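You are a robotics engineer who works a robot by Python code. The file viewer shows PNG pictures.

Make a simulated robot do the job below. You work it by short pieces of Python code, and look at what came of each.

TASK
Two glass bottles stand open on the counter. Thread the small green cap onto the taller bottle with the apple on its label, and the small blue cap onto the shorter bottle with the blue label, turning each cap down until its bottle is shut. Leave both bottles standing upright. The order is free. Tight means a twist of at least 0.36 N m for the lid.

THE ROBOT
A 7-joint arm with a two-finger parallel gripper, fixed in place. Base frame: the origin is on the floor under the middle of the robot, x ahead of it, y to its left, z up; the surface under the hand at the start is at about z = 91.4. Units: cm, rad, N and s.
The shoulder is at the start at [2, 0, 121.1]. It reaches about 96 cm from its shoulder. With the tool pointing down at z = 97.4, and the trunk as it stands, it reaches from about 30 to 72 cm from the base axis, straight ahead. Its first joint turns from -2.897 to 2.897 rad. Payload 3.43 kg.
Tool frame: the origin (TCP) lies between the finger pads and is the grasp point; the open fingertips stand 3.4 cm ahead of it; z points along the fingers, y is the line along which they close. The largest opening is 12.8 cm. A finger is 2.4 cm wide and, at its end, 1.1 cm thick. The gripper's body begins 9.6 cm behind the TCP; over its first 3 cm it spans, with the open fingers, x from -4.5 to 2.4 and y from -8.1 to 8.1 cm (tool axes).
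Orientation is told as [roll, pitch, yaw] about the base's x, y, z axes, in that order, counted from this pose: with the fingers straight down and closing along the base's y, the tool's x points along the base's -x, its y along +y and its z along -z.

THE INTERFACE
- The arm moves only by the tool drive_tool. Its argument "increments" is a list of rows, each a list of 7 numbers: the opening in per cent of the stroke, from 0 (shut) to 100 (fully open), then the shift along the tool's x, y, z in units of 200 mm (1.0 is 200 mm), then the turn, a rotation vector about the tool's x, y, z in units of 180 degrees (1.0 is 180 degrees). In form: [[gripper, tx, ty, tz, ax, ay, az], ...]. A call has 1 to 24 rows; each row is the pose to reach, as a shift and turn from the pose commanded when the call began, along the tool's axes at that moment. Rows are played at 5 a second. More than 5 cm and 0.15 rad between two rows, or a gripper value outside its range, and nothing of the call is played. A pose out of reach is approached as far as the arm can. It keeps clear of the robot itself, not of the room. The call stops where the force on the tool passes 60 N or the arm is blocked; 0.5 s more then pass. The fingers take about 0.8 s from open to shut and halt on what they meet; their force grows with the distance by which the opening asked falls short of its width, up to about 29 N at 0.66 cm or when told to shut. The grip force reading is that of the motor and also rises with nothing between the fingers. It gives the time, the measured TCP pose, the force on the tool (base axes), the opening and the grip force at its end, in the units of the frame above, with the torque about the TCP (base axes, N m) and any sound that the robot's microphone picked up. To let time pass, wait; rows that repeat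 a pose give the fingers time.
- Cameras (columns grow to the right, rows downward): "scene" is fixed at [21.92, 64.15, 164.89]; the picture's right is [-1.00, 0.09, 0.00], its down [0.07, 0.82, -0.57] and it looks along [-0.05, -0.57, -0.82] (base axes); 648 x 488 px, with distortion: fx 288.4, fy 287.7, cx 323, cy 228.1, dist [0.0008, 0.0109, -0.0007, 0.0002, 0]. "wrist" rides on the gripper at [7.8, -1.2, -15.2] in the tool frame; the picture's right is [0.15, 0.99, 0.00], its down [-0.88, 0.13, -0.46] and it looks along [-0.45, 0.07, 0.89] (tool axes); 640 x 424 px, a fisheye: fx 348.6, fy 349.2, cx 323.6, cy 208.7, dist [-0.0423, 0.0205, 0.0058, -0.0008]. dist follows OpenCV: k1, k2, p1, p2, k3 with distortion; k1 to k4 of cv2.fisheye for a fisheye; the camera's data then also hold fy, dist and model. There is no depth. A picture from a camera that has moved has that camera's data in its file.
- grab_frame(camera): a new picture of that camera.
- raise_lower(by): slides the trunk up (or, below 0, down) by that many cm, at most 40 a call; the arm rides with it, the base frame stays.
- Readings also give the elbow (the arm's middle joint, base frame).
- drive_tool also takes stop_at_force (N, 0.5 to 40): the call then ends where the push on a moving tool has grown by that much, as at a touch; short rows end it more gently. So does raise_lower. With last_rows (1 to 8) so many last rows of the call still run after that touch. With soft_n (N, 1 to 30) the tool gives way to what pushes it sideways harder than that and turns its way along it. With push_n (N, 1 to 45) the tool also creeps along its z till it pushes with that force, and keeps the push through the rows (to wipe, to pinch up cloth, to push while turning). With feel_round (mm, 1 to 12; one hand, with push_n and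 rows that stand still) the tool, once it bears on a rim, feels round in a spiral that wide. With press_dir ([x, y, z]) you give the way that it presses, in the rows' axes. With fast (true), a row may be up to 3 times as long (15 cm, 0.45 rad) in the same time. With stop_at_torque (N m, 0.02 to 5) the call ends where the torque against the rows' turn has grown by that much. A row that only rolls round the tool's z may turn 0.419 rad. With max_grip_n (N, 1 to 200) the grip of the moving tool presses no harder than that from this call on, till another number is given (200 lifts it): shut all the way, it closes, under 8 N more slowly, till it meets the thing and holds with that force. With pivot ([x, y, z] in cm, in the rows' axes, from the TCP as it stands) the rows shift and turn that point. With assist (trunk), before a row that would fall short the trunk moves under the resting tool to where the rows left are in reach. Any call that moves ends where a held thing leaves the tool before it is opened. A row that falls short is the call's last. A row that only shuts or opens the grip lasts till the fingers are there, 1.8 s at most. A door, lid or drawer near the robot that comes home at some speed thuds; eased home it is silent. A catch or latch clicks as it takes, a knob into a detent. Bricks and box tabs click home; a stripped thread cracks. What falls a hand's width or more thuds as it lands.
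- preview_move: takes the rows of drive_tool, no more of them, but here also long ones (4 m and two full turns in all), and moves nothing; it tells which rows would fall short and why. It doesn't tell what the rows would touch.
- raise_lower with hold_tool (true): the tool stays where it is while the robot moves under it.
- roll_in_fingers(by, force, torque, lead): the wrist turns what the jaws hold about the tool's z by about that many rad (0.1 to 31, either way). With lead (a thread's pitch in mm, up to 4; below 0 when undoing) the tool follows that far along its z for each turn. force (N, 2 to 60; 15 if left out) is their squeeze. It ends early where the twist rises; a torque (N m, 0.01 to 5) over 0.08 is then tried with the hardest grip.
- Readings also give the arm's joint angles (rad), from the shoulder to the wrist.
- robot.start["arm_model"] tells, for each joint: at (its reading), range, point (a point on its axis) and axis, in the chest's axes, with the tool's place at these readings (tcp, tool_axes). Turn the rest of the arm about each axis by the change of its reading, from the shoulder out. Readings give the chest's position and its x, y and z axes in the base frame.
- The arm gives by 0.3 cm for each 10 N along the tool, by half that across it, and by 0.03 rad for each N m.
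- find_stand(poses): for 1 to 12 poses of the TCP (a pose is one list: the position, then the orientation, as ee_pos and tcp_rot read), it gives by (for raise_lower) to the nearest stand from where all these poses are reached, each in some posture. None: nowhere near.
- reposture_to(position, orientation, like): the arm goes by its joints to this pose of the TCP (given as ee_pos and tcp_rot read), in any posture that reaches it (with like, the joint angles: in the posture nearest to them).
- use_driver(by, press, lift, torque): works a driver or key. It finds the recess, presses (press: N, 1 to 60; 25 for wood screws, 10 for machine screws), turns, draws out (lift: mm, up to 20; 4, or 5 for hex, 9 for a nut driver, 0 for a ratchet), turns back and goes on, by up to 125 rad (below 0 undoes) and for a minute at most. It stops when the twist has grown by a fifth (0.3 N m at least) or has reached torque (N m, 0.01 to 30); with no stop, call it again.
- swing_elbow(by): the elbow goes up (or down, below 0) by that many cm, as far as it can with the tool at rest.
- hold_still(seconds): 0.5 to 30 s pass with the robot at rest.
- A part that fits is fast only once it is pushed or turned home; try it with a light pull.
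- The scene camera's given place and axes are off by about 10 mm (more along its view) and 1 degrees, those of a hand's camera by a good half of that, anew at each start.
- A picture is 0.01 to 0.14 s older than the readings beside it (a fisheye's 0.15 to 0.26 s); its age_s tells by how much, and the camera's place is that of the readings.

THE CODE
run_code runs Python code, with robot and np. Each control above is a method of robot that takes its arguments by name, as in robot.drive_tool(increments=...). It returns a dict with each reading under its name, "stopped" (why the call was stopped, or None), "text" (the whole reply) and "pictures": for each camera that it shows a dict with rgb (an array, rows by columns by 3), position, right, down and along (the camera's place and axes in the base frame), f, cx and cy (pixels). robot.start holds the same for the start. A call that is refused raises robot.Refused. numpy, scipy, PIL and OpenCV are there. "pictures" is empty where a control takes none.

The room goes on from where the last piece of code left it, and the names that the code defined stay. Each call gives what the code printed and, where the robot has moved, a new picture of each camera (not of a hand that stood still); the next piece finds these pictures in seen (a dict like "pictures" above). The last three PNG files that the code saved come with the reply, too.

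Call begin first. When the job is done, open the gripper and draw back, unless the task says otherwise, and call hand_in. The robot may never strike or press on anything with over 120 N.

Request:
begin()

```text
The code runs in /workdir/runs/start0.
time: 0.0
ee_pos: [17.69, 38.42, 137.2]
tcp_rot: [0.0, 0.0, 0.001]
ft_force: [-0.2, 0.0, 0.2]
torque: [-0.03, -0.02, 0.03]
opening: 12.8
grip_force: 0.0
joint angles: [-1.676, 0.101, -0.546, 1.421, 0.052, 1.632, 1.133]
elbow: [3.1, 7.03, 156.61]
trunk travel left (down, up): [-27.5, 4.9]
chest position: [0.19, 0.05, 121.08]
chest axes: [[1.0, 0.0, 0.0], [0.0, 1.0, 0.0], [0.0, 0.0, 1.0]]
at 0 s; pictures: scene, wrist
```

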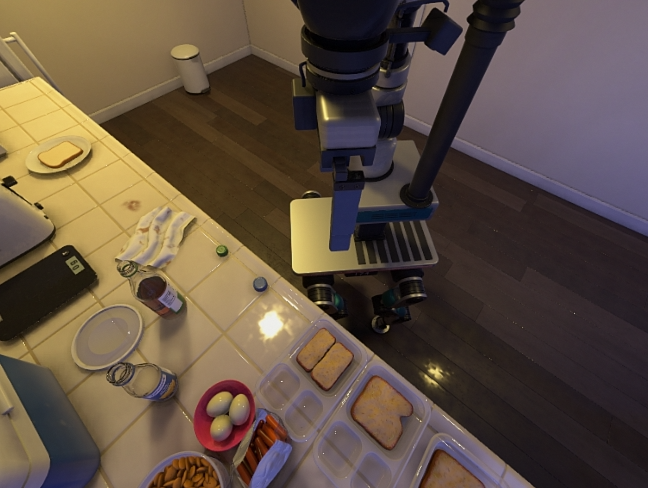

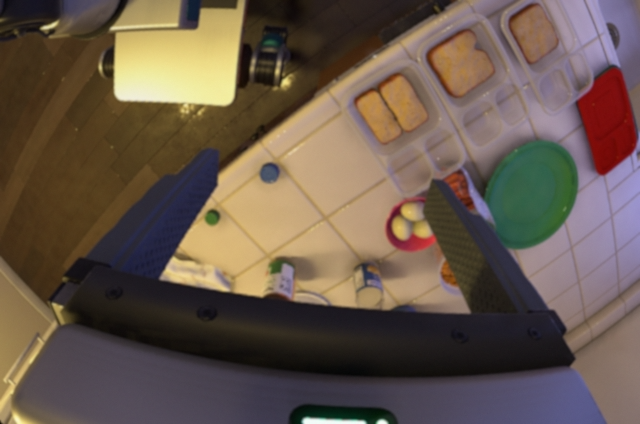

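```python
import cv2, json
from PIL import Image
s=robot.start
for k,v in s.items():
    if k!='pictures': print(k, v)
for c,p in s['pictures'].items():
    print(c,{k:(v if k!='rgb' else v.shape) for k,v in p.items()})
def crop(p,box,sc,name):
    im=Image.fromarray(p['rgb'] if isinstance(p,dict) else p).crop(box)
    im=im.resize((im.width*sc,im.height*sc),Image.BICUBIC); im.save(name)
crop(s['pictures']['scene'],(60,200,320,440),4,'a.png')
crop(s['pictures']['wrist'],(180,130,460,330),4,'b.png')
```

```text
stopped None
text time: 0.0
ee_pos: [17.69, 38.42, 137.2]
tcp_rot: [0.0, 0.0, 0.001]
ft_force: [-0.2, 0.0, 0.2]
torque: [-0.03, -0.02, 0.03]
opening: 12.8
grip_force: 0.0
joint angles: [-1.676, 0.101, -0.546, 1.421, 0.052, 1.632, 1.133]
elbow: [3.1, 7.03, 156.61]
trunk travel left (down, up): [-27.5, 4.9]
chest position: [0.19, 0.05, 121.08]
chest axes: [[1.0, 0.0, 0.0], [0.0, 1.0, 0.0], [0.0, 0.0, 1.0]]
time 0.0
ee_pos [17.69, 38.42, 137.2]
tcp_rot [0.0, 0.0, 0.001]
ft_force [-0.2, 0.0, 0.2]
torque [-0.03, -0.02, 0.03]
opening 12.8
grip_force 0.0
joint angles [-1.676, 0.101, -0.546, 1.421, 0.052, 1.632, 1.133]
elbow [3.1, 7.03, 156.61]
trunk travel left (down, up) [-27.5, 4.9]
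chest position [0.19, 0.05, 121.08]
chest axes [[1.0, 0.0, 0.0], [0.0, 1.0, 0.0], [0.0, 0.0, 1.0]]
arm_model {'at': [-1.67517, 0.1021, -0.54699, 1.42157, 0.05253, 1.63206, 1.13307], 'range': [[-2.86234, 2.86234], [-1.46608, 2.05949], [-2.56563, 2.56563], [0.03491, 2.56563], [-2.86234, 2.86234], [-2.00713, 2.00713], [-3.00197, 3.00197]], 'point': [[2.0, 0.0, -15.0], [2.0, 0.0, 0.0], [1.89, 1.09, 10.74], [3.16, 6.88, 35.5], [7.63, 16.89, 39.78], [17.68, 38.41, 41.25], [17.69, 38.41, 34.25]], 'axis': [[0.0, 0.0, -1.0], [-0.9946, -0.1041, 0.0], [-0.0106, 0.1013, 0.9948], [-0.9033, 0.4257, -0.053], [0.4225, 0.9042, 0.0619], [-0.906, 0.4234, -0.0006], [0.0008, 0.0004, -1.0]], 'slides': [False, False, False, False, False, False, False], 'tcp': [17.7, 38.42, 16.15], 'tool_axes': [[-1.0, -0.0005, -0.0008], [-0.0005, 1.0, 0.0004], [0.0008, 0.0004, -1.0]]}
scene {'position': array([ 21.92,  64.15, 164.89]), 'right': array([-0.9959,  0.0905,  0.    ]), 'down': array([ 0.0745,  0.8196, -0.568 ]), 'along': array([-0.0514, -0.5657, -0.823 ]), 'f': 288.4, 'cx': 323.0, 'cy': 228.1, 'fy': 287.7, 'dist': array([ 0.0008,  0.0109, -0.0007,  0.0002,  0.    ]), 'model': 'radial', 'age_s': 0.032, 'rgb': (488, 648, 3)}
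wrist {'position': array([  9.91,  37.29, 152.36]), 'right': array([-0.1486,  0.9888, -0.0016]), 'down': array([0.8794, 0.1329, 0.4572]), 'along': array([ 0.4524,  0.0666, -0.8894]), 'f': 348.6, 'cx': 323.6, 'cy': 208.7, 'fy': 349.2, 'dist': array([-0.0423,  0.0205,  0.0058, -0.0008]), 'model': 'fisheye', 'age_s': 0.178, 'rgb': (424, 640, 3)}
at 0 s; pictures: a.png, b.png
```

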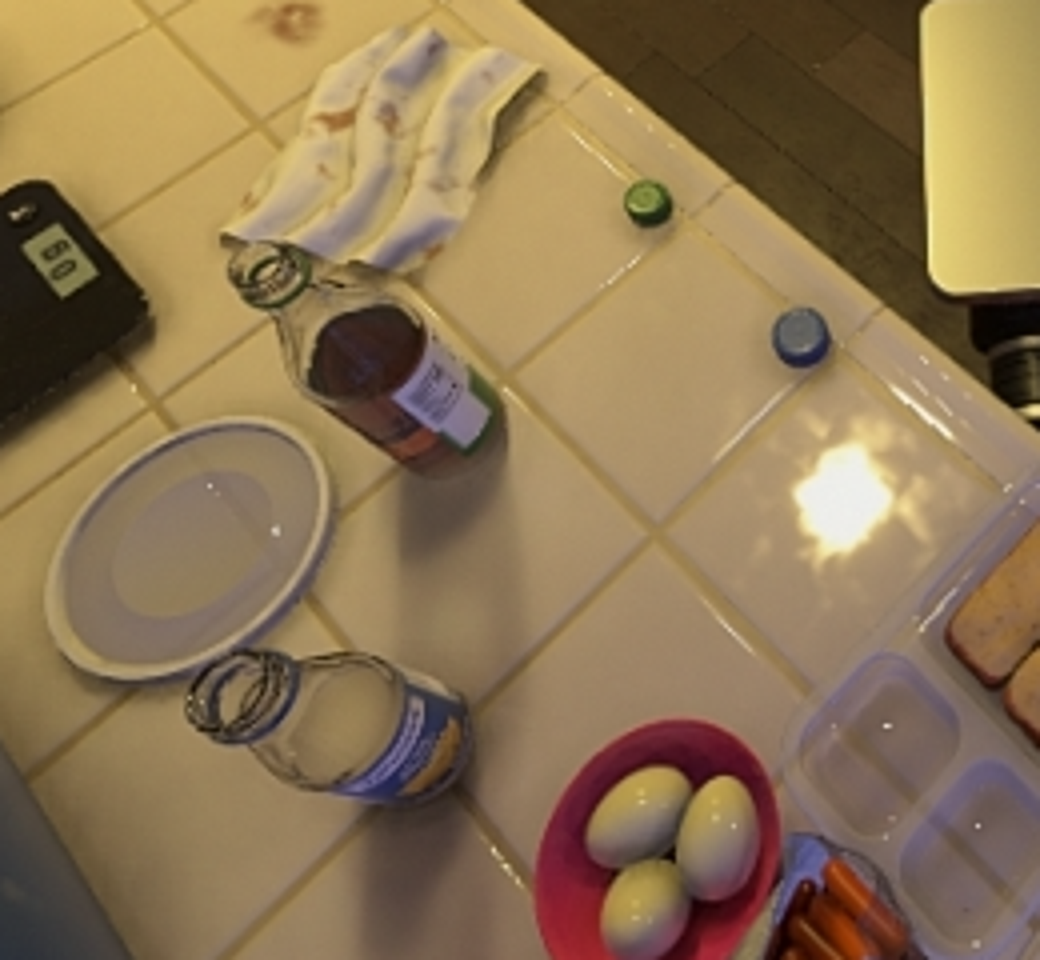

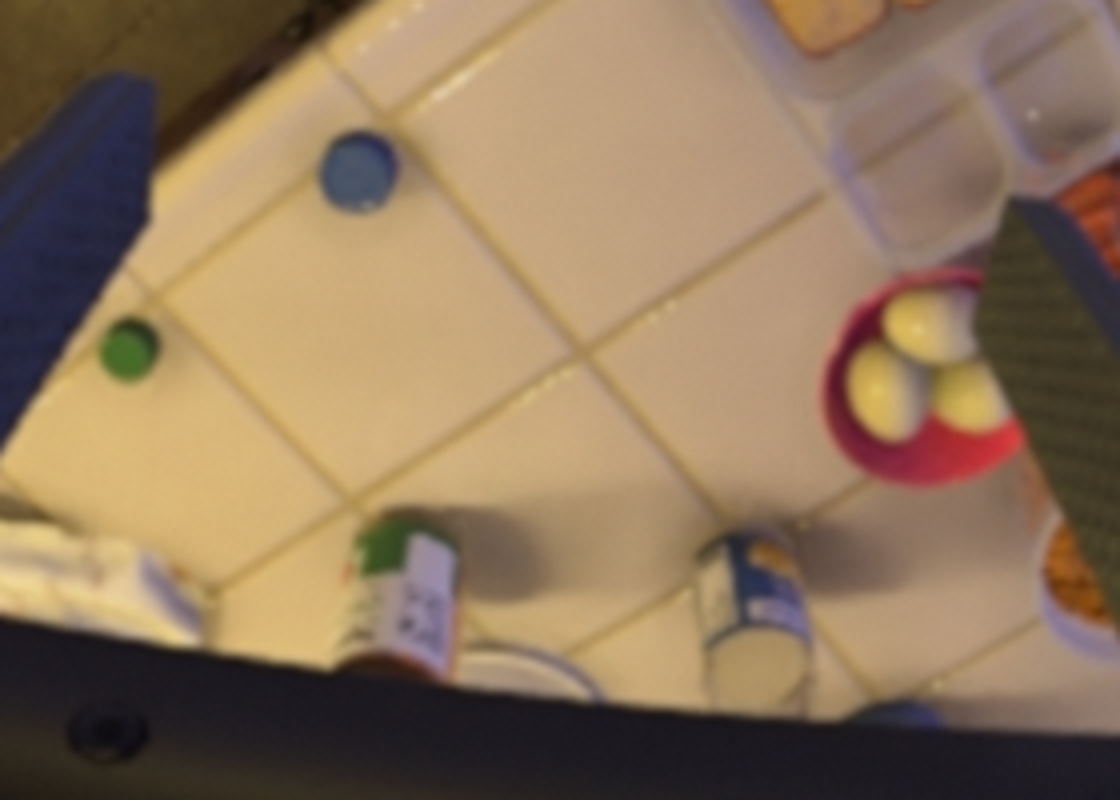

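```python
from scipy.spatial.transform import Rotation as Rot
R0=np.diag([-1.,1,-1])
def Rof(rpy): return Rot.from_euler('xyz',rpy).as_matrix()@R0
def rpyof(R): return Rot.from_matrix(R@R0).as_euler('xyz')
def camR(p): return np.array([p['right'],p['down'],p['along']]).T
def Kof(p): return np.array([[p['f'],0,p['cx']],[0,p['fy'],p['cy']],[0,0,1.]])
def ray(p,u,v):
    pt=np.array([[[u,v]]],float)
    if p['model']=='fisheye': x=cv2.fisheye.undistortPoints(pt,Kof(p),np.array(p['dist']))[0,0]
    else: x=cv2.undistortPoints(pt,Kof(p),np.array(p['dist']))[0,0]
    d=camR(p)@np.array([x[0],x[1],1.]); return d/np.linalg.norm(d)
def onz(p,u,v,z):
    d=ray(p,u,v); o=np.array(p['position']); return o+d*(z-o[2])/d[2]
def proj(p,X):
    X=np.atleast_2d(X).astype(float); Xc=(X-p['position'])@camR(p)
    if p['model']=='fisheye': uv=cv2.fisheye.projectPoints(Xc[None],np.zeros(3),np.zeros(3),Kof(p),np.array(p['dist']))[0][0]
    else: uv=cv2.projectPoints(Xc,np.zeros(3),np.zeros(3),Kof(p),np.array(p['dist']))[0][:,0]
    return uv
def tri(obs):
    A=np.zeros((3,3));b=np.zeros(3)
    for p,u,v in obs:
        d=ray(p,u,v);M=np.eye(3)-np.outer(d,d);A+=M;b+=M@p['position']
    X=np.linalg.solve(A,b); return X,[np.round(proj(p,X)[0]-[u,v],1) for p,u,v in obs]
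np.set_printoptions(precision=3,suppress=True)
S0=s['pictures']['scene'];W0=s['pictures']['wrist']
print('green',tri([(S0,222,250.5),(W0,212,217)]),onz(S0,222,250.5,92.5),onz(W0,212,217,92.5))
print('blue',tri([(S0,260,284),(W0,269.5,173)]),onz(S0,260,284,92.5),onz(W0,269.5,173,92.5))
print('cross',tri([(S0,223.5,333),(W0,326,218)]))
print('tall base',onz(S0,173,304,91.4),onz(W0,282,271,91.4))
print('short base',onz(S0,163,385,91.4),onz(W0,367,275,91.4))
for z in (104,106,108,110,112,114): print(z,onz(S0,127,268,z),onz(S0,119,373,z))
```

```text
green (array([47.682, 18.477, 89.924]), [array([1.3, 1.2]), array([-1.5,  1.9])]) [47.227 19.619 92.5  ] [45.629 19.59  92.5  ]
blue (array([36.051, 30.182, 89.8  ]), [array([1.4, 0.9]), array([-1.4,  2. ])]) [35.934 31.101 92.5  ] [34.498 30.729 92.5  ]
cross (array([44.877, 42.563, 88.943]), [array([2.2, 1.3]), array([-1.8,  2.5])])
tall base [58.619 34.196 91.4  ] [57.555 35.071 91.4  ]
short base [56.969 53.116 91.4  ] [55.858 53.87  91.4  ]
104 [ 64.744  29.484 104.   ] [ 59.659  52.141 104.   ]
106 [ 63.337  30.623 106.   ] [ 58.419  52.535 106.   ]
108 [ 61.931  31.761 108.   ] [ 57.179  52.93  108.   ]
110 [ 60.524  32.9   110.   ] [ 55.94   53.324 110.   ]
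112 [ 59.118  34.039 112.   ] [ 54.7    53.718 112.   ]
114 [ 57.711  35.177 114.   ] [ 53.461  54.113 114.   ]
at 0 s; pictures: none, as the robot has not moved
```

```python
last=dict(s)
LOG=[]
def upd(r):
    global last
    last=r; return r
def cur():
    return np.array(last['ee_pos'],float),Rof(last['tcp_rot'])
def rows_to(pos,R,grip,step=3.0,astep=0.12,nmin=1,p0=None,Rs=None):
    if p0 is None: p0,Rs=cur()
    d=Rs.T@(np.array(pos,float)-p0); rv=Rot.from_matrix(Rs.T@R).as_rotvec()
    n=int(max(nmin,np.ceil(np.linalg.norm(d)/step),np.ceil(np.linalg.norm(rv)/astep)))
    return [[grip,*(d*(i/n)/20),*(rv*(i/n)/np.pi)] for i in range(1,n+1)]
def short(r):
    print('t',r['time'],'pos',r['ee_pos'],'rot',r['tcp_rot'],'F',r['ft_force'],'T',r['torque'],'open',r['opening'],'gf',r['grip_force'],'stop',r['stopped'])
def goto(pos,rpy,grip,step=3.0,astep=0.12,hold=0,quiet=False,**kw):
    R=Rof(rpy) if np.ndim(rpy)==1 else rpy
    for it in range(6):
        rows=rows_to(pos,R,grip,step,astep)
        rows=rows+[rows[-1]]*hold
        r=upd(robot.drive_tool(increments=[[float(x) for x in q] for q in rows[:24]],**kw))
        if r['stopped'] or len(rows)<=24: break
    if not quiet: short(r)
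    return r
def shot(cam='wrist'):
    r=robot.grab_frame(camera=cam); p=r['pictures'][cam]; p=dict(p); p['ee']=np.array(last['ee_pos'],float); p['rot']=np.array(last['tcp_rot'],float); p['cam']=cam; p['open']=last['opening']
    LOG.append(p); return p
for P in ([58.3,34.6,112],[56.5,53.3,108],[47,19.5,94.5],[35.5,31,94.5]):
    for yaw in (0,0.7):
        print(P,yaw,robot.find_stand(poses=[[*P,0,0,yaw]])['text'])
w=shot(); sc=shot('scene')
r=goto([38,28,128],[0,0,0.3],100)
print(r['text'])
robot.hold_still(seconds=0.5); w=shot()
```

```text
[58.3, 34.6, 112] 0 by: None
[58.3, 34.6, 112] 0.7 by: None
[56.5, 53.3, 108] 0 by: None
[56.5, 53.3, 108] 0.7 by: None
[47, 19.5, 94.5] 0 by: 0.0
[47, 19.5, 94.5] 0.7 by: 0.0
[35.5, 31, 94.5] 0 by: 0.0
[35.5, 31, 94.5] 0.7 by: 0.0
t 2.5 pos [37.9, 28.06, 128.08] rot [0.003, 0.003, 0.296] F [0.1, 0.1, 0.4] T [0.02, 0.04, -0.01] open 12.8 gf 0.1 stop None
time: 2.5
ee_pos: [37.9, 28.06, 128.08]
tcp_rot: [0.003, 0.003, 0.296]
ft_force: [0.1, 0.1, 0.4]
torque: [0.02, 0.04, -0.01]
opening: 12.8
grip_force: 0.1
joint angles: [-1.26, 0.248, -0.73, 1.55, 0.169, 1.41, 0.222]
elbow: [7.81, 9.71, 155.33]
joints allow a turn about the tool's z of: [3.491, -3.316]
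trunk travel left (down, up): [-27.5, 4.9]
chest position: [0.19, 0.05, 121.1]
chest axes: [[1.0, 0.0, 0.0], [0.0, 1.0, 0.0], [0.0, 0.0, 1.0]]
at 3 s; pictures: scene, wrist
```

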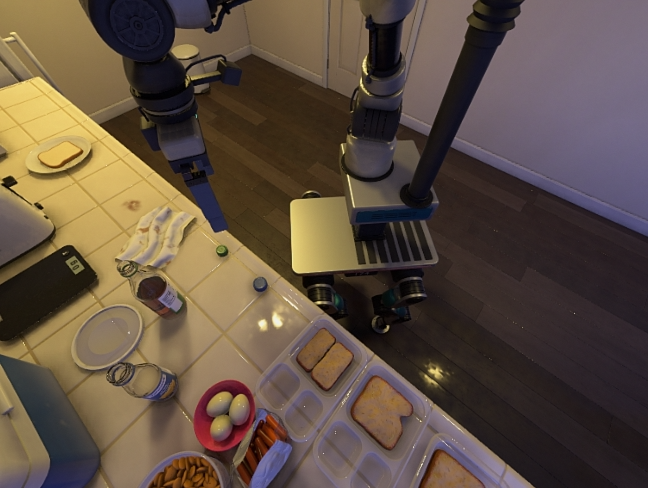

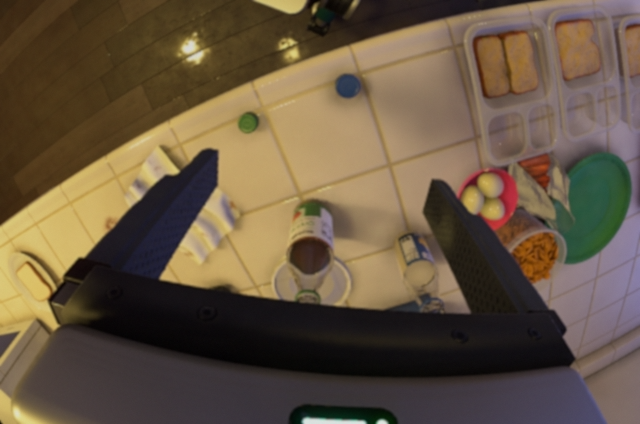

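```python
def prev(pos,rpy):
    R=Rof(rpy) if np.ndim(rpy)==1 else rpy
    rows=rows_to(pos,R,100,step=8,astep=0.3)
    return robot.preview_move(increments=[[float(x) for x in q] for q in rows])['text']
print(prev([58.3,34.6,118],[0,0,0.5]))
print(prev([56.5,53.3,112],[0,0,0.7]))
for rr in (50,55,58,60,62,64,66,68):
    a=0.55
    print(rr,[robot.find_stand(poses=[[2+rr*np.cos(a),rr*np.sin(a),z,0,0,0.5]])['text'] for z in (100,108,112,116,122)])
```

```text
every row is in reach
would fall short: row 4, 5 (row 4: the arm is stretched; short by 1.7 cm and 0.017 rad; no clear posture reaches the last pose from here; it does with the tool turned by [0.332, -0.401, 0.0] rad about the base axes; with assist the robot looks for a place from which the rows are in reach)
50 ['by: 0.0', 'by: 0.0', 'by: 0.0', 'by: 0.0', 'by: 0.0']
55 ['by: 0.0', 'by: 0.0', 'by: 0.0', 'by: 0.0', 'by: 0.0']
58 ['by: 0.0', 'by: 0.0', 'by: 0.0', 'by: 0.0', 'by: 0.0']
60 ['by: 0.0', 'by: 0.0', 'by: 0.0', 'by: 0.0', 'by: 0.0']
62 ['by: 0.0', 'by: 0.0', 'by: 0.0', 'by: 0.0', 'by: 0.0']
64 ['by: 0.0', 'by: 0.0', 'by: 0.0', 'by: 0.0', 'by: None']
66 ['by: 0.0', 'by: 0.0', 'by: None', 'by: None', 'by: None']
68 ['by: None', 'by: None', 'by: None', 'by: None', 'by: None']
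at 3 s; pictures: scene, wrist
```

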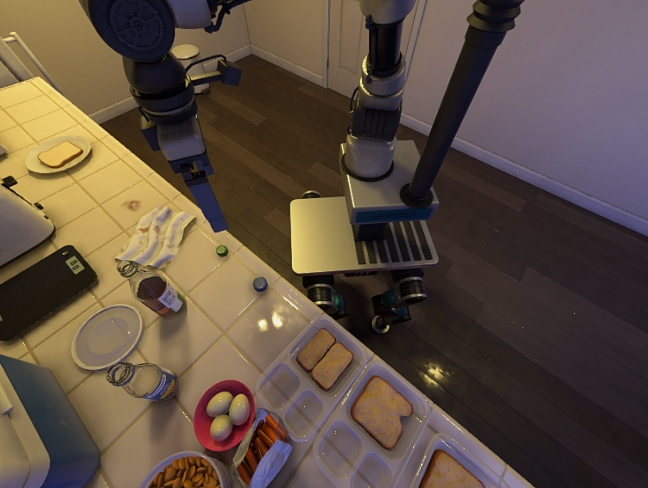

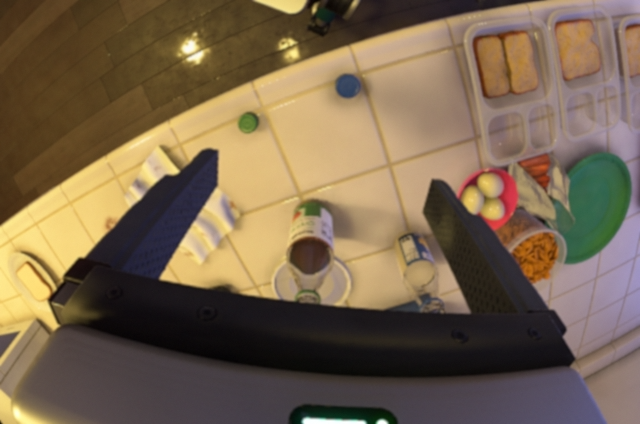

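```python
views=[]
def look(pos,rpy,grip=100,**kw):
    goto(pos,rpy,grip,**kw); r=upd(robot.hold_still(seconds=0.6)); p=shot(); p['ee']=np.array(r['ee_pos']);p['rot']=np.array(r['tcp_rot']); return p
views.append(LOG[0]); views.append(LOG[2])
views.append(look([48,38,124],[0,0,0.65]))
views.append(look([46,32,124],[0,0,1.7]))
views.append(look([46,36,124],[0,0,-0.6]))
def mosaic(ps,name,cols=2,sc=1):
    ims=[p['rgb'] if isinstance(p,dict) else p for p in ps]
    while len(ims)%cols: ims.append(np.zeros_like(ims[0]))
    m=np.vstack([np.hstack(ims[i:i+cols]) for i in range(0,len(ims),cols)])
    im=Image.fromarray(m); im.resize((int(im.width*sc),int(im.height*sc)),Image.BICUBIC).save(name)
for i in (2,3,4): crop(views[i],(0,0,640,424),2,f'v{i}.png')
```

```text
t 4.7 pos [48.12, 37.9, 124.14] rot [0.001, 0.0, 0.648] F [0.1, -0.3, -0.2] T [0.02, 0.04, -0.01] open 12.8 gf 0.1 stop None
t 7.6 pos [46.05, 31.84, 123.82] rot [-0.003, -0.002, 1.705] F [-0.3, -0.8, -0.6] T [0.03, 0.01, 0.02] open 12.8 gf 0.0 stop None
t 12.8 pos [46.01, 36.34, 124.07] rot [-0.004, 0.0, -0.601] F [0.0, -0.2, 0.1] T [0.0, 0.01, 0.02] open 12.8 gf 0.1 stop None
at 13 s; pictures: scene, wrist, v2.png, v3.png, v4.png
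```

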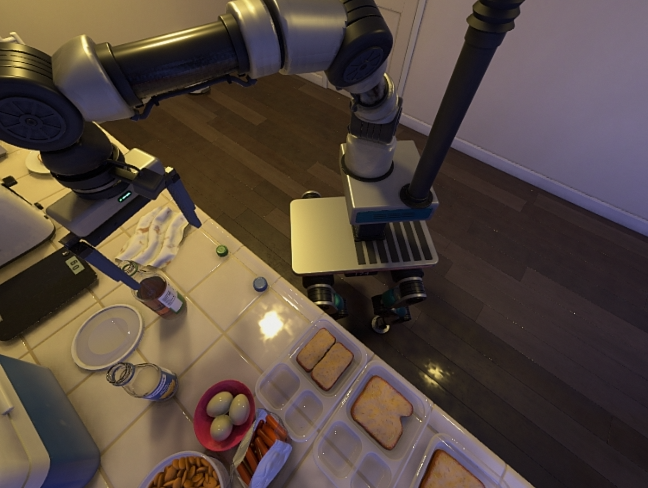

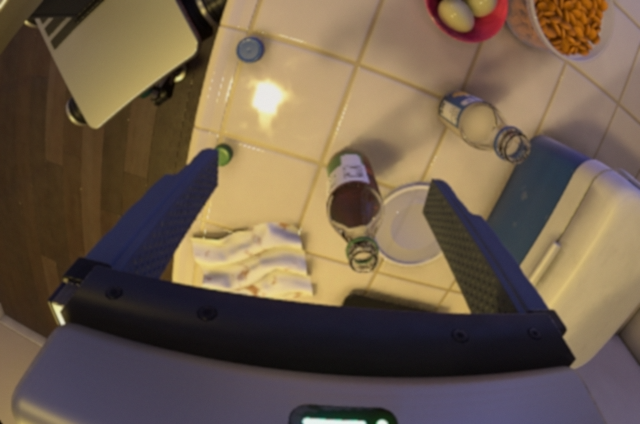

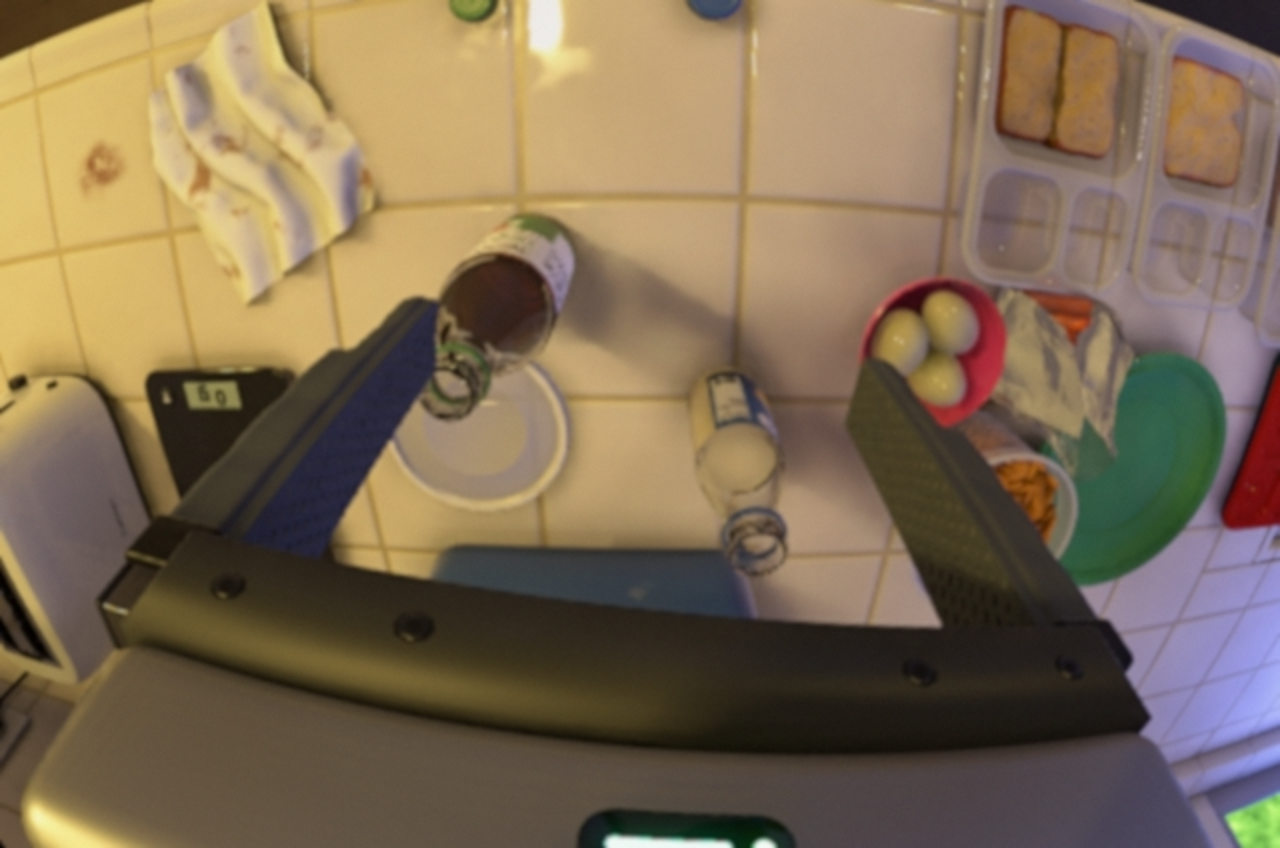

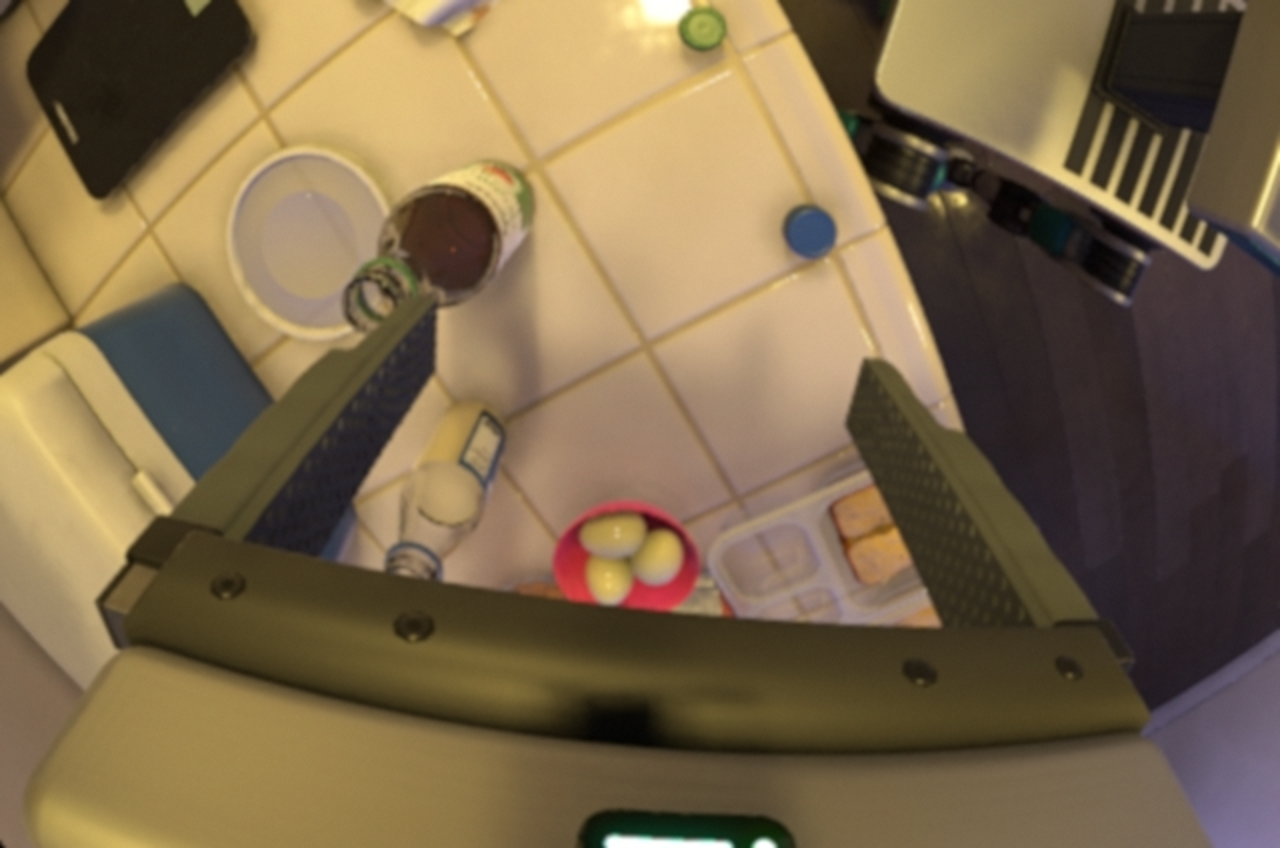

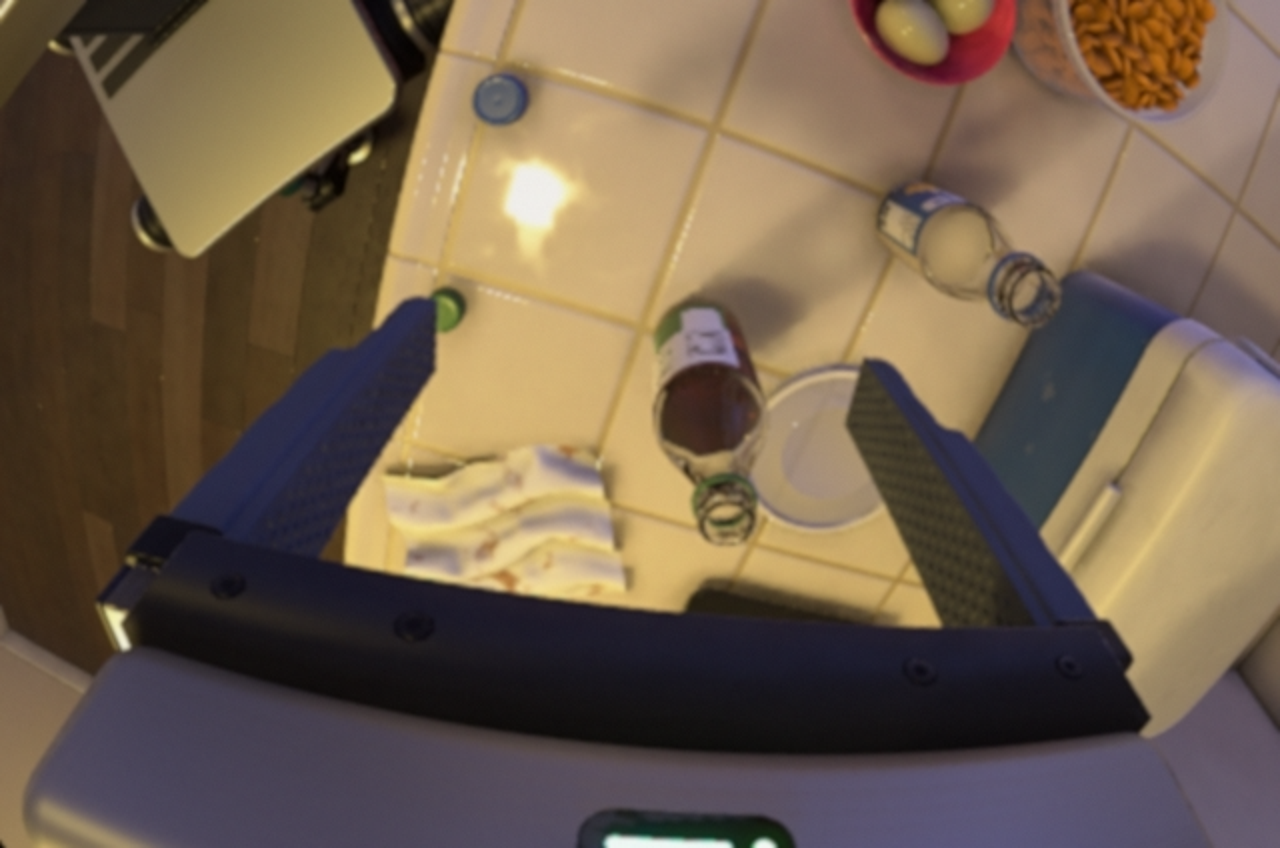

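```python
from scipy.optimize import least_squares
from scipy.ndimage import map_coordinates, gaussian_filter
views=[dict(v) for v in views]
SC=dict(LOG[1])
def h(u,v): return ((u+.5)/2-.5,(v+.5)/2-.5)
obs={2:{(0,1):h(521,198),(1,1):h(744,197),(2,1):h(947,211),(2,3):h(886,551),(-2,1):h(170,232),(-3,1):h(59,250)},
3:{(0,0):h(737,61),(1,0):h(833,251),(0,1):h(533,165),(1,1):h(647,346),(2,1):h(739,500),(-1,2):h(266,114),(-1,3):h(149,229)},
4:{(1,0):h(503,66),(1,1):h(717,128),(0,1):h(641,329),(0,0):h(441,267)},
0:{(1,1):(180+583/4-.4,130+352/4-.4),(0,1):(180+352/4-.4,130+503/4-.4),(1,0):(180+392/4-.4,130+125/4-.4),(0,0):(180+155/4-.4,130+302/4-.4)},
'S':{(1,1):(60+655/4-.4,200+533/4-.4),(0,1):(60+506/4-.4,200+378/4-.4),(-1,2):(60+160/4-.4,200+410/4-.4)}}
# nominal mount from the pictures' own data
def mount(p):
    R=Rof(p['rot']); return R.T@(p['position']-p['ee']), R.T@camR(p)
for v in views: print(mount(v)[0],Rot.from_matrix(mount(v)[1]).as_rotvec())
def corr(p,x):
    q=dict(p); C=camR(p)
    U,_,Vt=np.linalg.svd(C); C=U@Vt
    if p['model']=='fisheye': dx=x[:6]
    else: dx=x[6:12]
    q['position']=np.array(p['position'])+C@dx[:3]; C2=C@Rot.from_rotvec(dx[3:6]).as_matrix()
    q['right'],q['down'],q['along']=C2.T; return q
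def gpt(x,i,j):
    ox,oy,a,sp,z=x[12:17]; e1=np.array([-np.sin(a),np.cos(a)]); e2=np.array([np.cos(a),np.sin(a)])
    i=np.atleast_1d(i)[:,None];j=np.atleast_1d(j)[:,None]
    P=np.array([ox,oy])+sp*(i-1)*e1+sp*(j-1)*e2
    return np.c_[P,np.full(len(P),z)]
def res(x):
    o=[]
    for k,d in obs.items():
        p=corr(SC if k=='S' else views[k],x)
        for (i,j),uv in d.items(): o+=list(proj(p,gpt(x,i,j))[0]-uv)
    o+=list(x[:3]/0.6*.5)+list(x[3:6]/0.01*.5)+list(x[6:9]/1*.5)+list(x[9:12]/0.017*.5)
    return np.array(o)
x0=np.r_[np.zeros(12),44,43,0.7,15,91.4]
f=least_squares(res,x0); X=f.x; print(X, np.round(f.fun,1))
```

```text
[  7.781  -1.122 -15.16 ] [-0.39  -0.339  1.393]
[  7.877  -0.985 -15.159] [-0.388 -0.339  1.396]
[  7.801  -1.098 -15.005] [-0.389 -0.336  1.396]
[  7.623  -0.98  -15.182] [-0.39  -0.335  1.397]
[  7.873  -1.239 -15.095] [-0.391 -0.339  1.392]
[-0.29   0.007 -0.101 -0.002  0.001  0.007  0.411 -0.094  0.612  0.003
  0.011 -0.    43.243 42.316  0.782 15.307 91.526] [ 0.9  0.2  0.3  0.8 -0.1  1.2 -0.1  0.3  0.7 -0.1 -0.1  0.7 -0.4 -1.4
  0.4 -0.   2.1  0.1 -0.2 -0.2 -1.1 -1.  -0.8  0.1 -0.  -0.1 -1.6 -1.6
 -0.9  0.7  0.2 -0.5  0.6 -0.2 -0.1  1.1  0.4  0.5 -1.2 -0.1  1.  -0.3
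  0.1 -0.2 -0.1  0.5  0.  -0.2 -0.2  0.  -0.1 -0.1  0.1  0.3  0.2 -0.
  0.3  0.1  0.3 -0. ]
at 13 s; pictures: none, as the robot has not moved
```

```python
V=[corr(v,X) for v in views]; Sx=corr(SC,X)
def q4(u,v): return (60+u/4-.4,200+v/4-.4)
print('tall',tri([(V[2],*h(448,392)),(V[4],*h(726,520)),(V[3],*h(371,303)),(Sx,*q4(258,272))]))
print('short',tri([(V[2],*h(757,548)),(V[4],*h(1032,295)),(Sx,*q4(228,695))]))
print('blue',tri([(V[3],*h(811,233)),(V[4],*h(499,100)),(Sx,*q4(800,335))]))
print('green',tri([(V[3],*h(704,28)),(V[1],247.5,123),(Sx,*q4(647,199))]))
print('cooler',tri([(V[4],*h(1185,320)),(V[3],*h(75,332))]))
a=Image.fromarray(views[4]['rgb']).crop((300,130,410,290)).resize((660,960),Image.BICUBIC)
b=Image.fromarray(views[4]['rgb']).crop((425,60,545,220)).resize((720,960),Image.BICUBIC)
Image.fromarray(np.hstack([np.array(a),np.array(b)])).save('a.png')
```

```text
tall (array([ 56.642,  34.749, 114.106]), [array([ 0.9, -0.4]), array([1.3, 1.1]), array([ 0.9, -1. ]), array([-0. , -0.2])])
short (array([ 54.722,  52.763, 109.837]), [array([0.4, 0.8]), array([-0.2,  1.7]), array([1.4, 0. ])])
blue (array([34.727, 30.561, 92.637]), [array([ 0.5, -0.6]), array([ 0.4, -0.8]), array([-0.4,  0.1])])
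green (array([45.778, 19.322, 93.095]), [array([ 1.1, -0.7]), array([0.3, 0.1]), array([-0.4,  0.3])])
cooler (array([ -1.281,  -4.574, 190.664]), [array([11.8,  5. ]), array([  9. , -10.6])])
at 13 s; pictures: a.png
```

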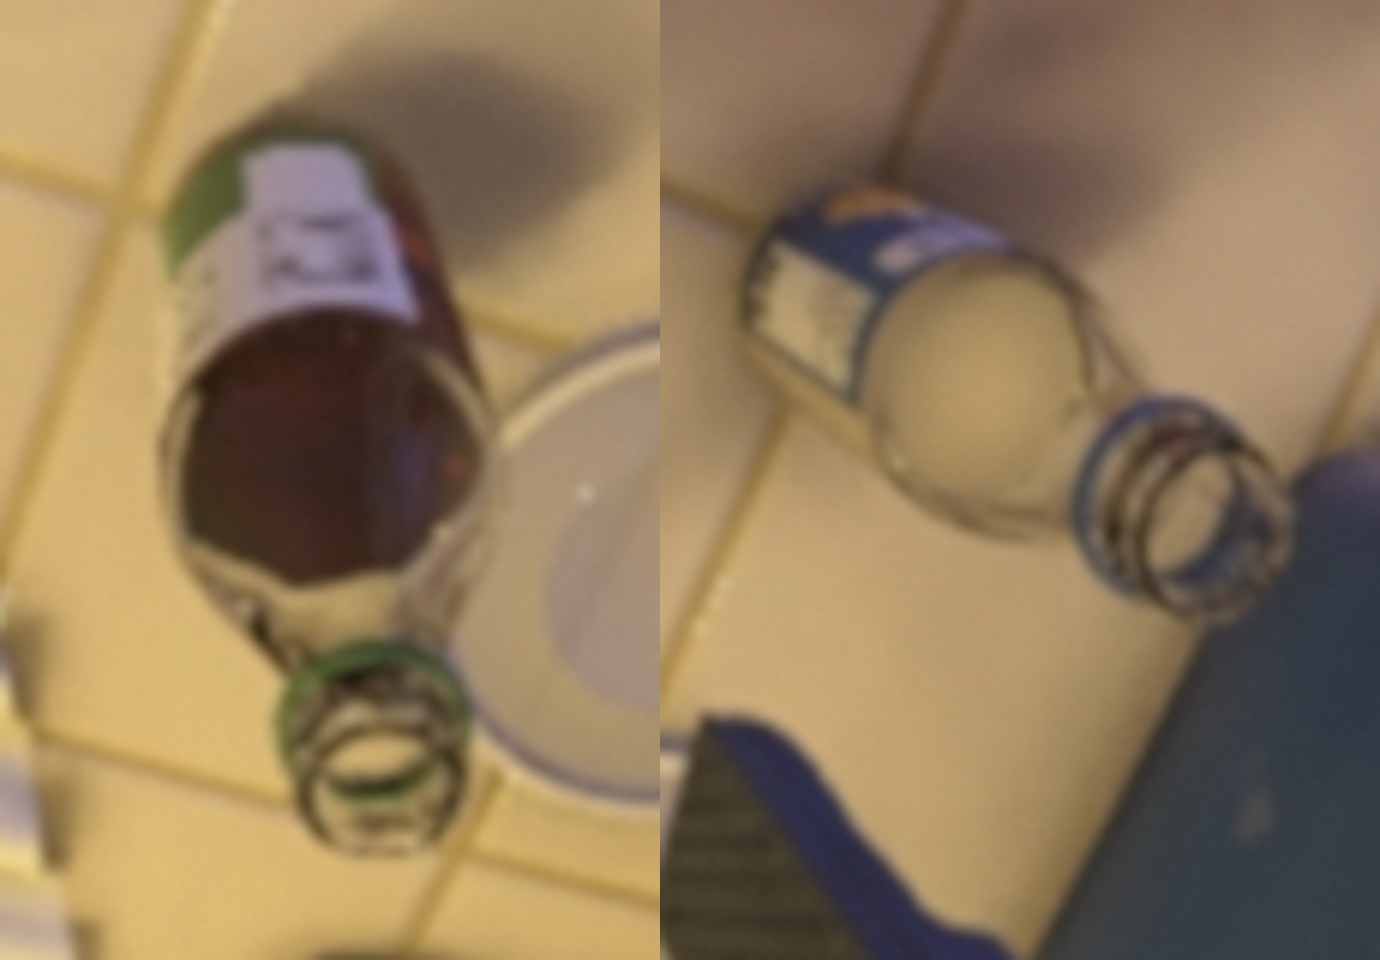

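```python
r=upd(robot.raise_lower(by=4.5)); short(r)
print(prev([56.6,34.75,121],[0,0,0.55]))
t1=look([56.6,34.75,121],[0,0,0.55])
print(last['text'])
crop(t1,(220,120,440,320),5,'a.png')
```

```text
t 14.7 pos [45.95, 36.24, 128.68] rot [-0.005, -0.002, -0.599] F [-0.1, 0.4, -0.4] T [-0.01, -0.03, 0.04] open 12.8 gf 0.0 stop None
every row is in reach
t 17.3 pos [56.69, 34.65, 120.89] rot [-0.002, 0.001, 0.544] F [0.8, 0.4, -0.1] T [-0.01, 0.01, 0.02] open 12.8 gf 0.0 stop None
time: 17.9
ee_pos: [56.69, 34.66, 120.88]
tcp_rot: [-0.002, 0.0, 0.544]
ft_force: [-0.3, -0.1, 0.1]
mean force: [-0.11, -0.08, 0.02]
torque: [-0.01, 0.02, 0.04]
opening: 12.8
grip_force: 0.0
joint angles: [-0.775, 0.902, -0.525, 0.826, 0.405, 1.492, -0.147]
elbow: [24.72, 19.81, 145.56]
trunk travel left (down, up): [-32.0, 0.4]
chest position: [0.03, 0.06, 125.59]
chest axes: [[1.0, 0.0, 0.0], [0.0, 1.0, 0.0], [0.0, 0.0, 1.0]]
at 18 s; pictures: scene, wrist, a.png
```

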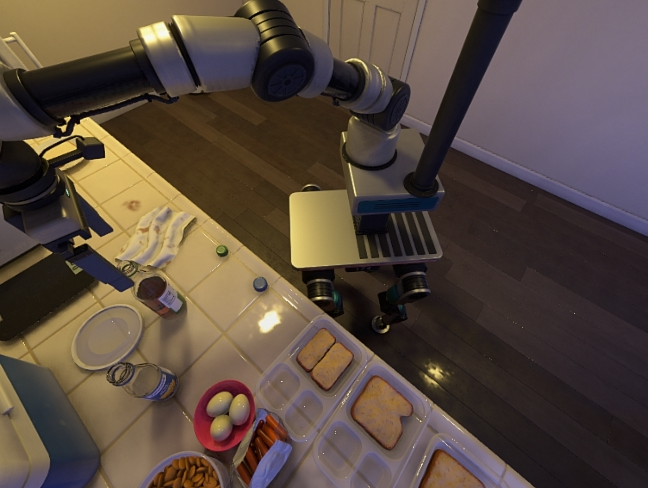

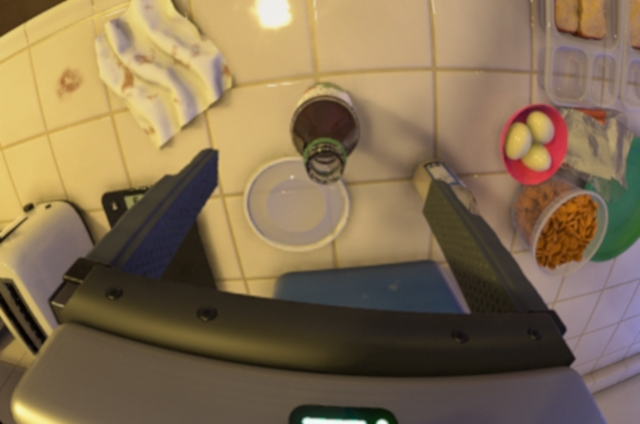

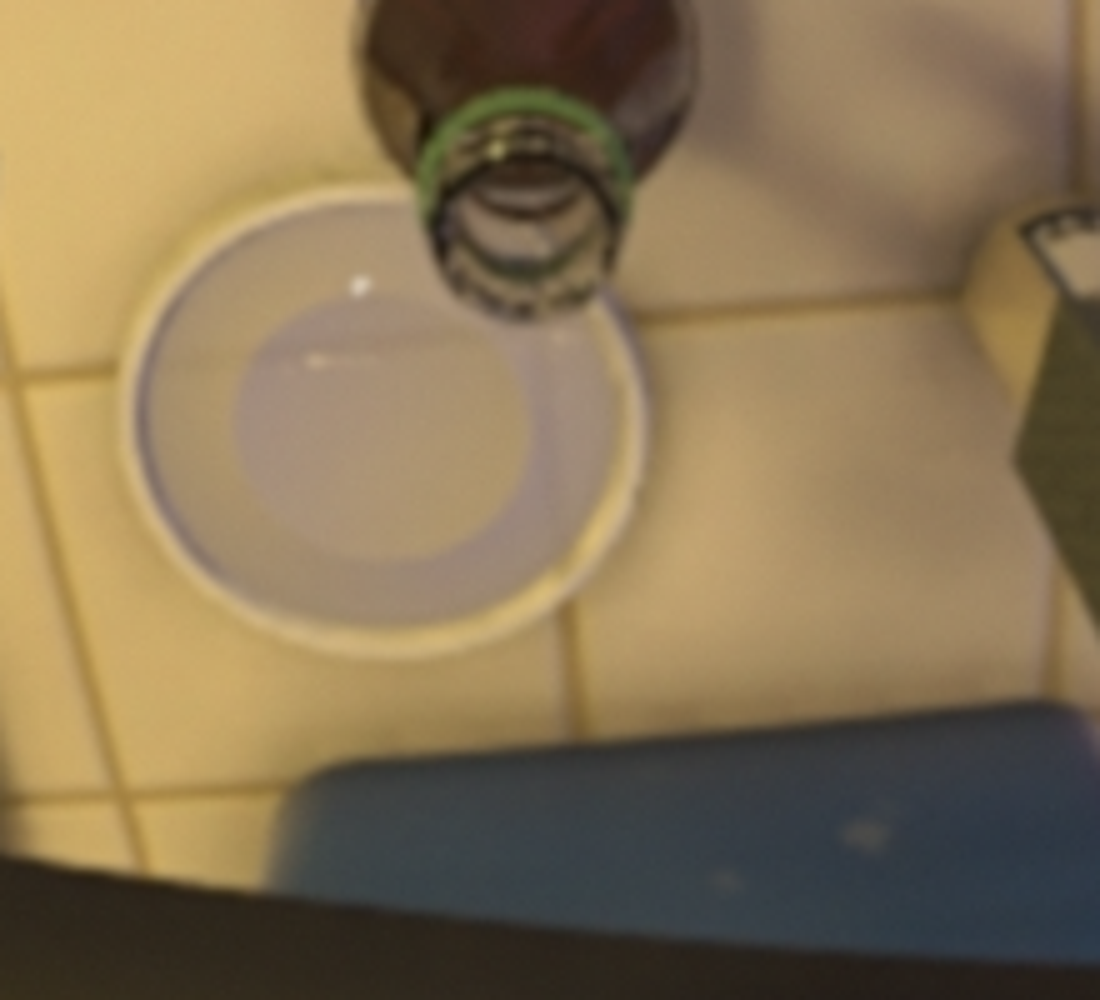

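```python
T=[]
for yaw in (0.55,2.12,-1.02,-2.1):
    T.append(look([56.6,34.75,118.0],[0,0,yaw],astep=0.14))
    print(last['joint angles'], T[-1]['position']-Rof(T[-1]['rot'])@np.array([7.8,-1.1,-15.15]))
def circ(c,r,z=None,n=72):
    a=np.linspace(0,2*np.pi,n,endpoint=False); return np.c_[c[0]+r*np.cos(a),c[1]+r*np.sin(a),np.full(n,c[2] if z is None else z)]
def zoom(p,c,half,sc,pts=None):
    u,v=int(round(c[0])),int(round(c[1]))
    im=np.array(Image.fromarray(p['rgb']).crop((u-half,v-half,u+half,v+half)).resize((2*half*sc,2*half*sc),Image.BICUBIC))
    if pts is not None:
        for P,col in pts:
            for a,b in P: cv2.circle(im,(int(round((a-u+half+.5)*sc-.5)),int(round((b-v+half+.5)*sc-.5))),1,col,-1)
    return im
ims=[]
for t in T:
    p=corr(t,X); ims.append(zoom(p,(325,178),35,8,[(proj(p,circ([56.64,34.75,114.1],1.25)),(255,0,0))]))
mosaic(ims,'a.png')
```

```text
t 18.7 pos [56.41, 34.78, 118.03] rot [-0.001, -0.001, 0.553] F [0.3, 1.0, 0.5] T [0.0, -0.02, 0.0] open 12.8 gf 0.1 stop None
[-0.81, 0.911, -0.557, 0.909, 0.435, 1.417, -0.18] [ 56.401  34.868 118.037]
t 22.3 pos [56.69, 34.89, 117.91] rot [0.001, -0.002, 2.125] F [0.4, -0.1, -0.1] T [-0.01, 0.02, -0.01] open 12.8 gf 0.1 stop None
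[-0.677, 0.885, -0.258, 0.88, 0.202, 1.398, -1.648] [ 56.794  34.906 117.96 ]
t 26.8 pos [56.77, 34.59, 118.04] rot [0.002, 0.002, -2.228] F [-0.3, 0.0, -0.2] T [-0.01, 0.0, -0.01] open 12.8 gf 0.0 stop None
[-0.115, 1.382, 1.796, 0.904, -1.56, 1.861, -3.012] [ 56.398  34.678 118.127]
t 27.7 pos [56.74, 34.64, 118.06] rot [0.002, 0.002, -2.228] F [-0.7, 0.4, 0.0] T [-0.01, 0.0, -0.01] open 12.8 gf 0.1 stop None
[-0.115, 1.381, 1.796, 0.904, -1.56, 1.861, -3.012] [ 56.388  34.678 118.127]
at 28 s; pictures: scene, wrist, a.png
```

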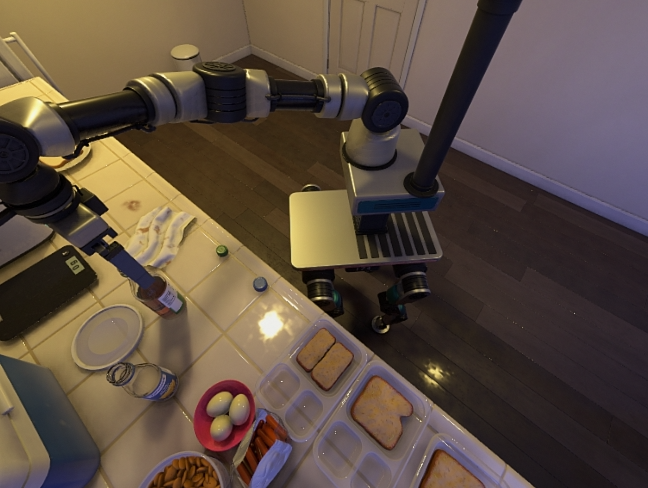

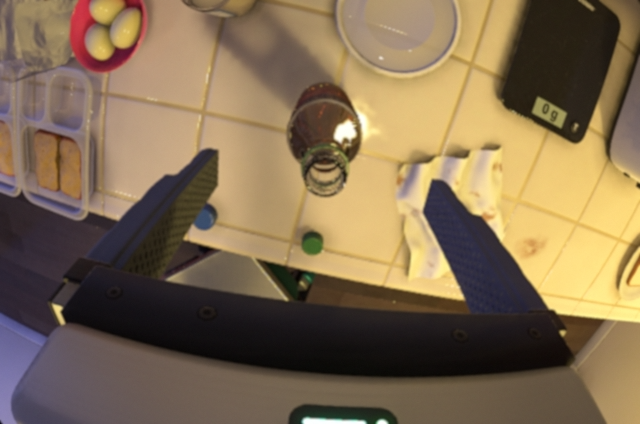

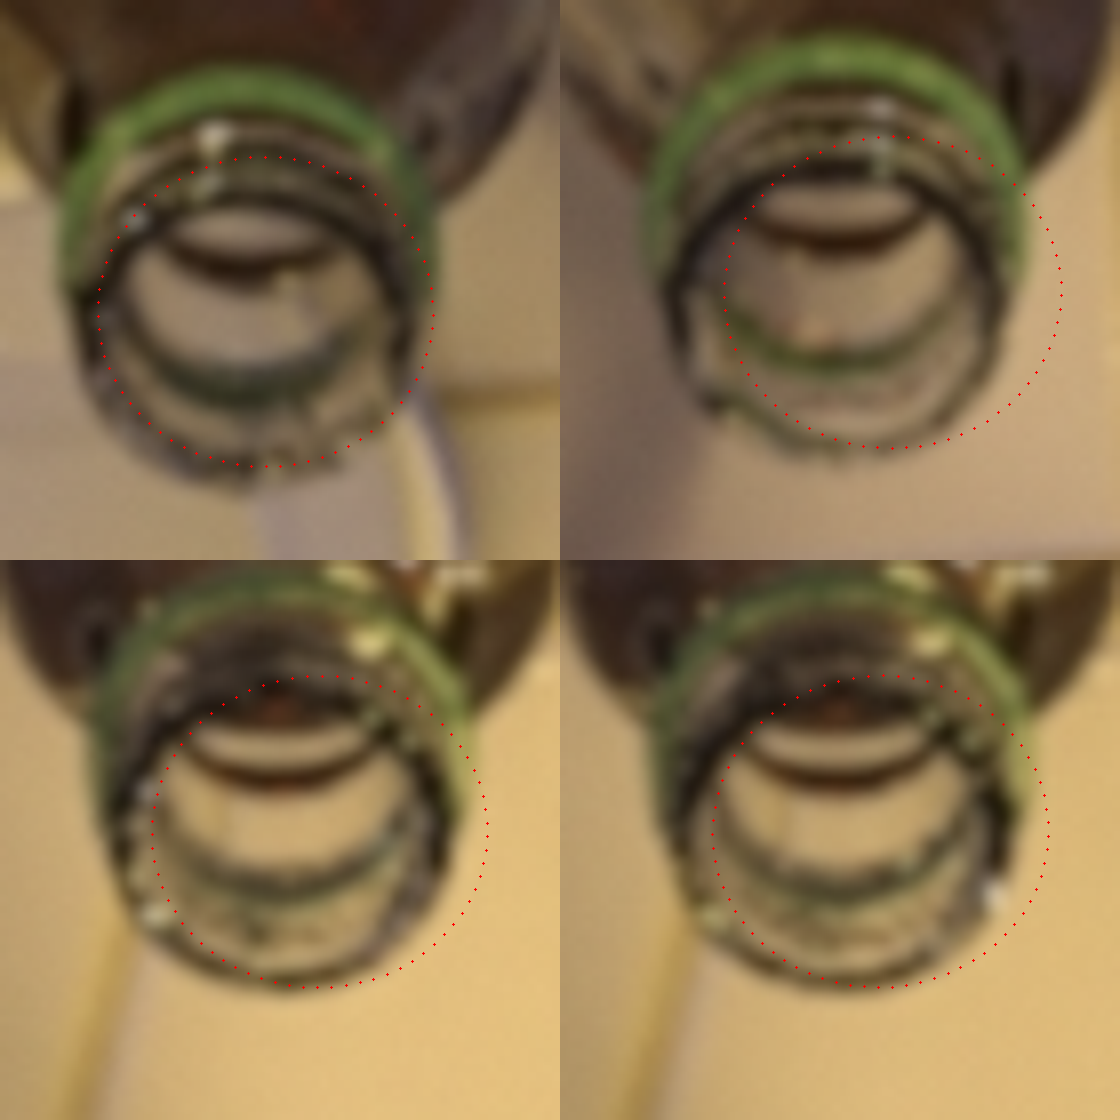

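```python
def turn(dyaw,grip,astep=0.2,**kw):
    # yaw about base z by dyaw with tool pointing down == roll about tool z by -dyaw
    n=int(np.ceil(abs(dyaw)/astep)); assert n<=24
    rows=[[grip,0,0,0,0,0,float(-dyaw*i/n/np.pi)] for i in range(1,n+1)]
    r=upd(robot.drive_tool(increments=rows,**kw)); short(r); return r
goto([54,33,122],Rof(last['tcp_rot']),100)
turn(-1.8,100); print(last['joint angles'],last['elbow'])
turn(-1.7,100); print(last['joint angles'],last['elbow'])
r=upd(robot.swing_elbow(by=25)); print(r['text'])
```

```text
t 29.4 pos [53.78, 33.21, 122.0] rot [0.004, 0.004, -2.228] F [0.6, -0.4, -0.6] T [-0.01, 0.01, 0.01] open 12.8 gf 0.0 stop None
t 31.7 pos [53.92, 33.25, 121.94] rot [-0.004, -0.001, 2.251] F [-0.3, -0.7, -0.5] T [0.0, -0.04, 0.0] open 12.8 gf 0.1 stop None
[-0.028, 1.121, 1.452, 1.038, -1.122, 1.698, -1.182] [34.09, 4.61, 141.21]
t 34.1 pos [53.97, 33.09, 122.15] rot [-0.002, -0.006, 0.552] F [-0.4, -0.1, -0.6] T [-0.02, 0.02, 0.0] open 12.8 gf 0.0 stop None
[-0.047, 1.025, 1.279, 1.042, -0.963, 1.618, 0.471] [33.31, 4.89, 142.95]
time: 36.1
ee_pos: [53.96, 33.13, 122.12]
tcp_rot: [0.0, -0.006, 0.554]
ft_force: [0.7, 0.0, 0.1]
torque: [0.05, -0.04, 0.0]
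opening: 12.8
grip_force: 0.1
joint angles: [-0.389, 0.74, 0.349, 1.044, -0.237, 1.389, 0.141]
elbow: [26.3, 11.51, 150.37]
out of reach, approached as far as the arm can: row 1
trunk travel left (down, up): [-32.0, 0.4]
chest position: [-0.01, -0.08, 125.7]
chest axes: [[1.0, 0.0, 0.0001], [0.0, 1.0, -0.0001], [-0.0001, 0.0001, 1.0]]
at 36 s; pictures: scene, wrist
```

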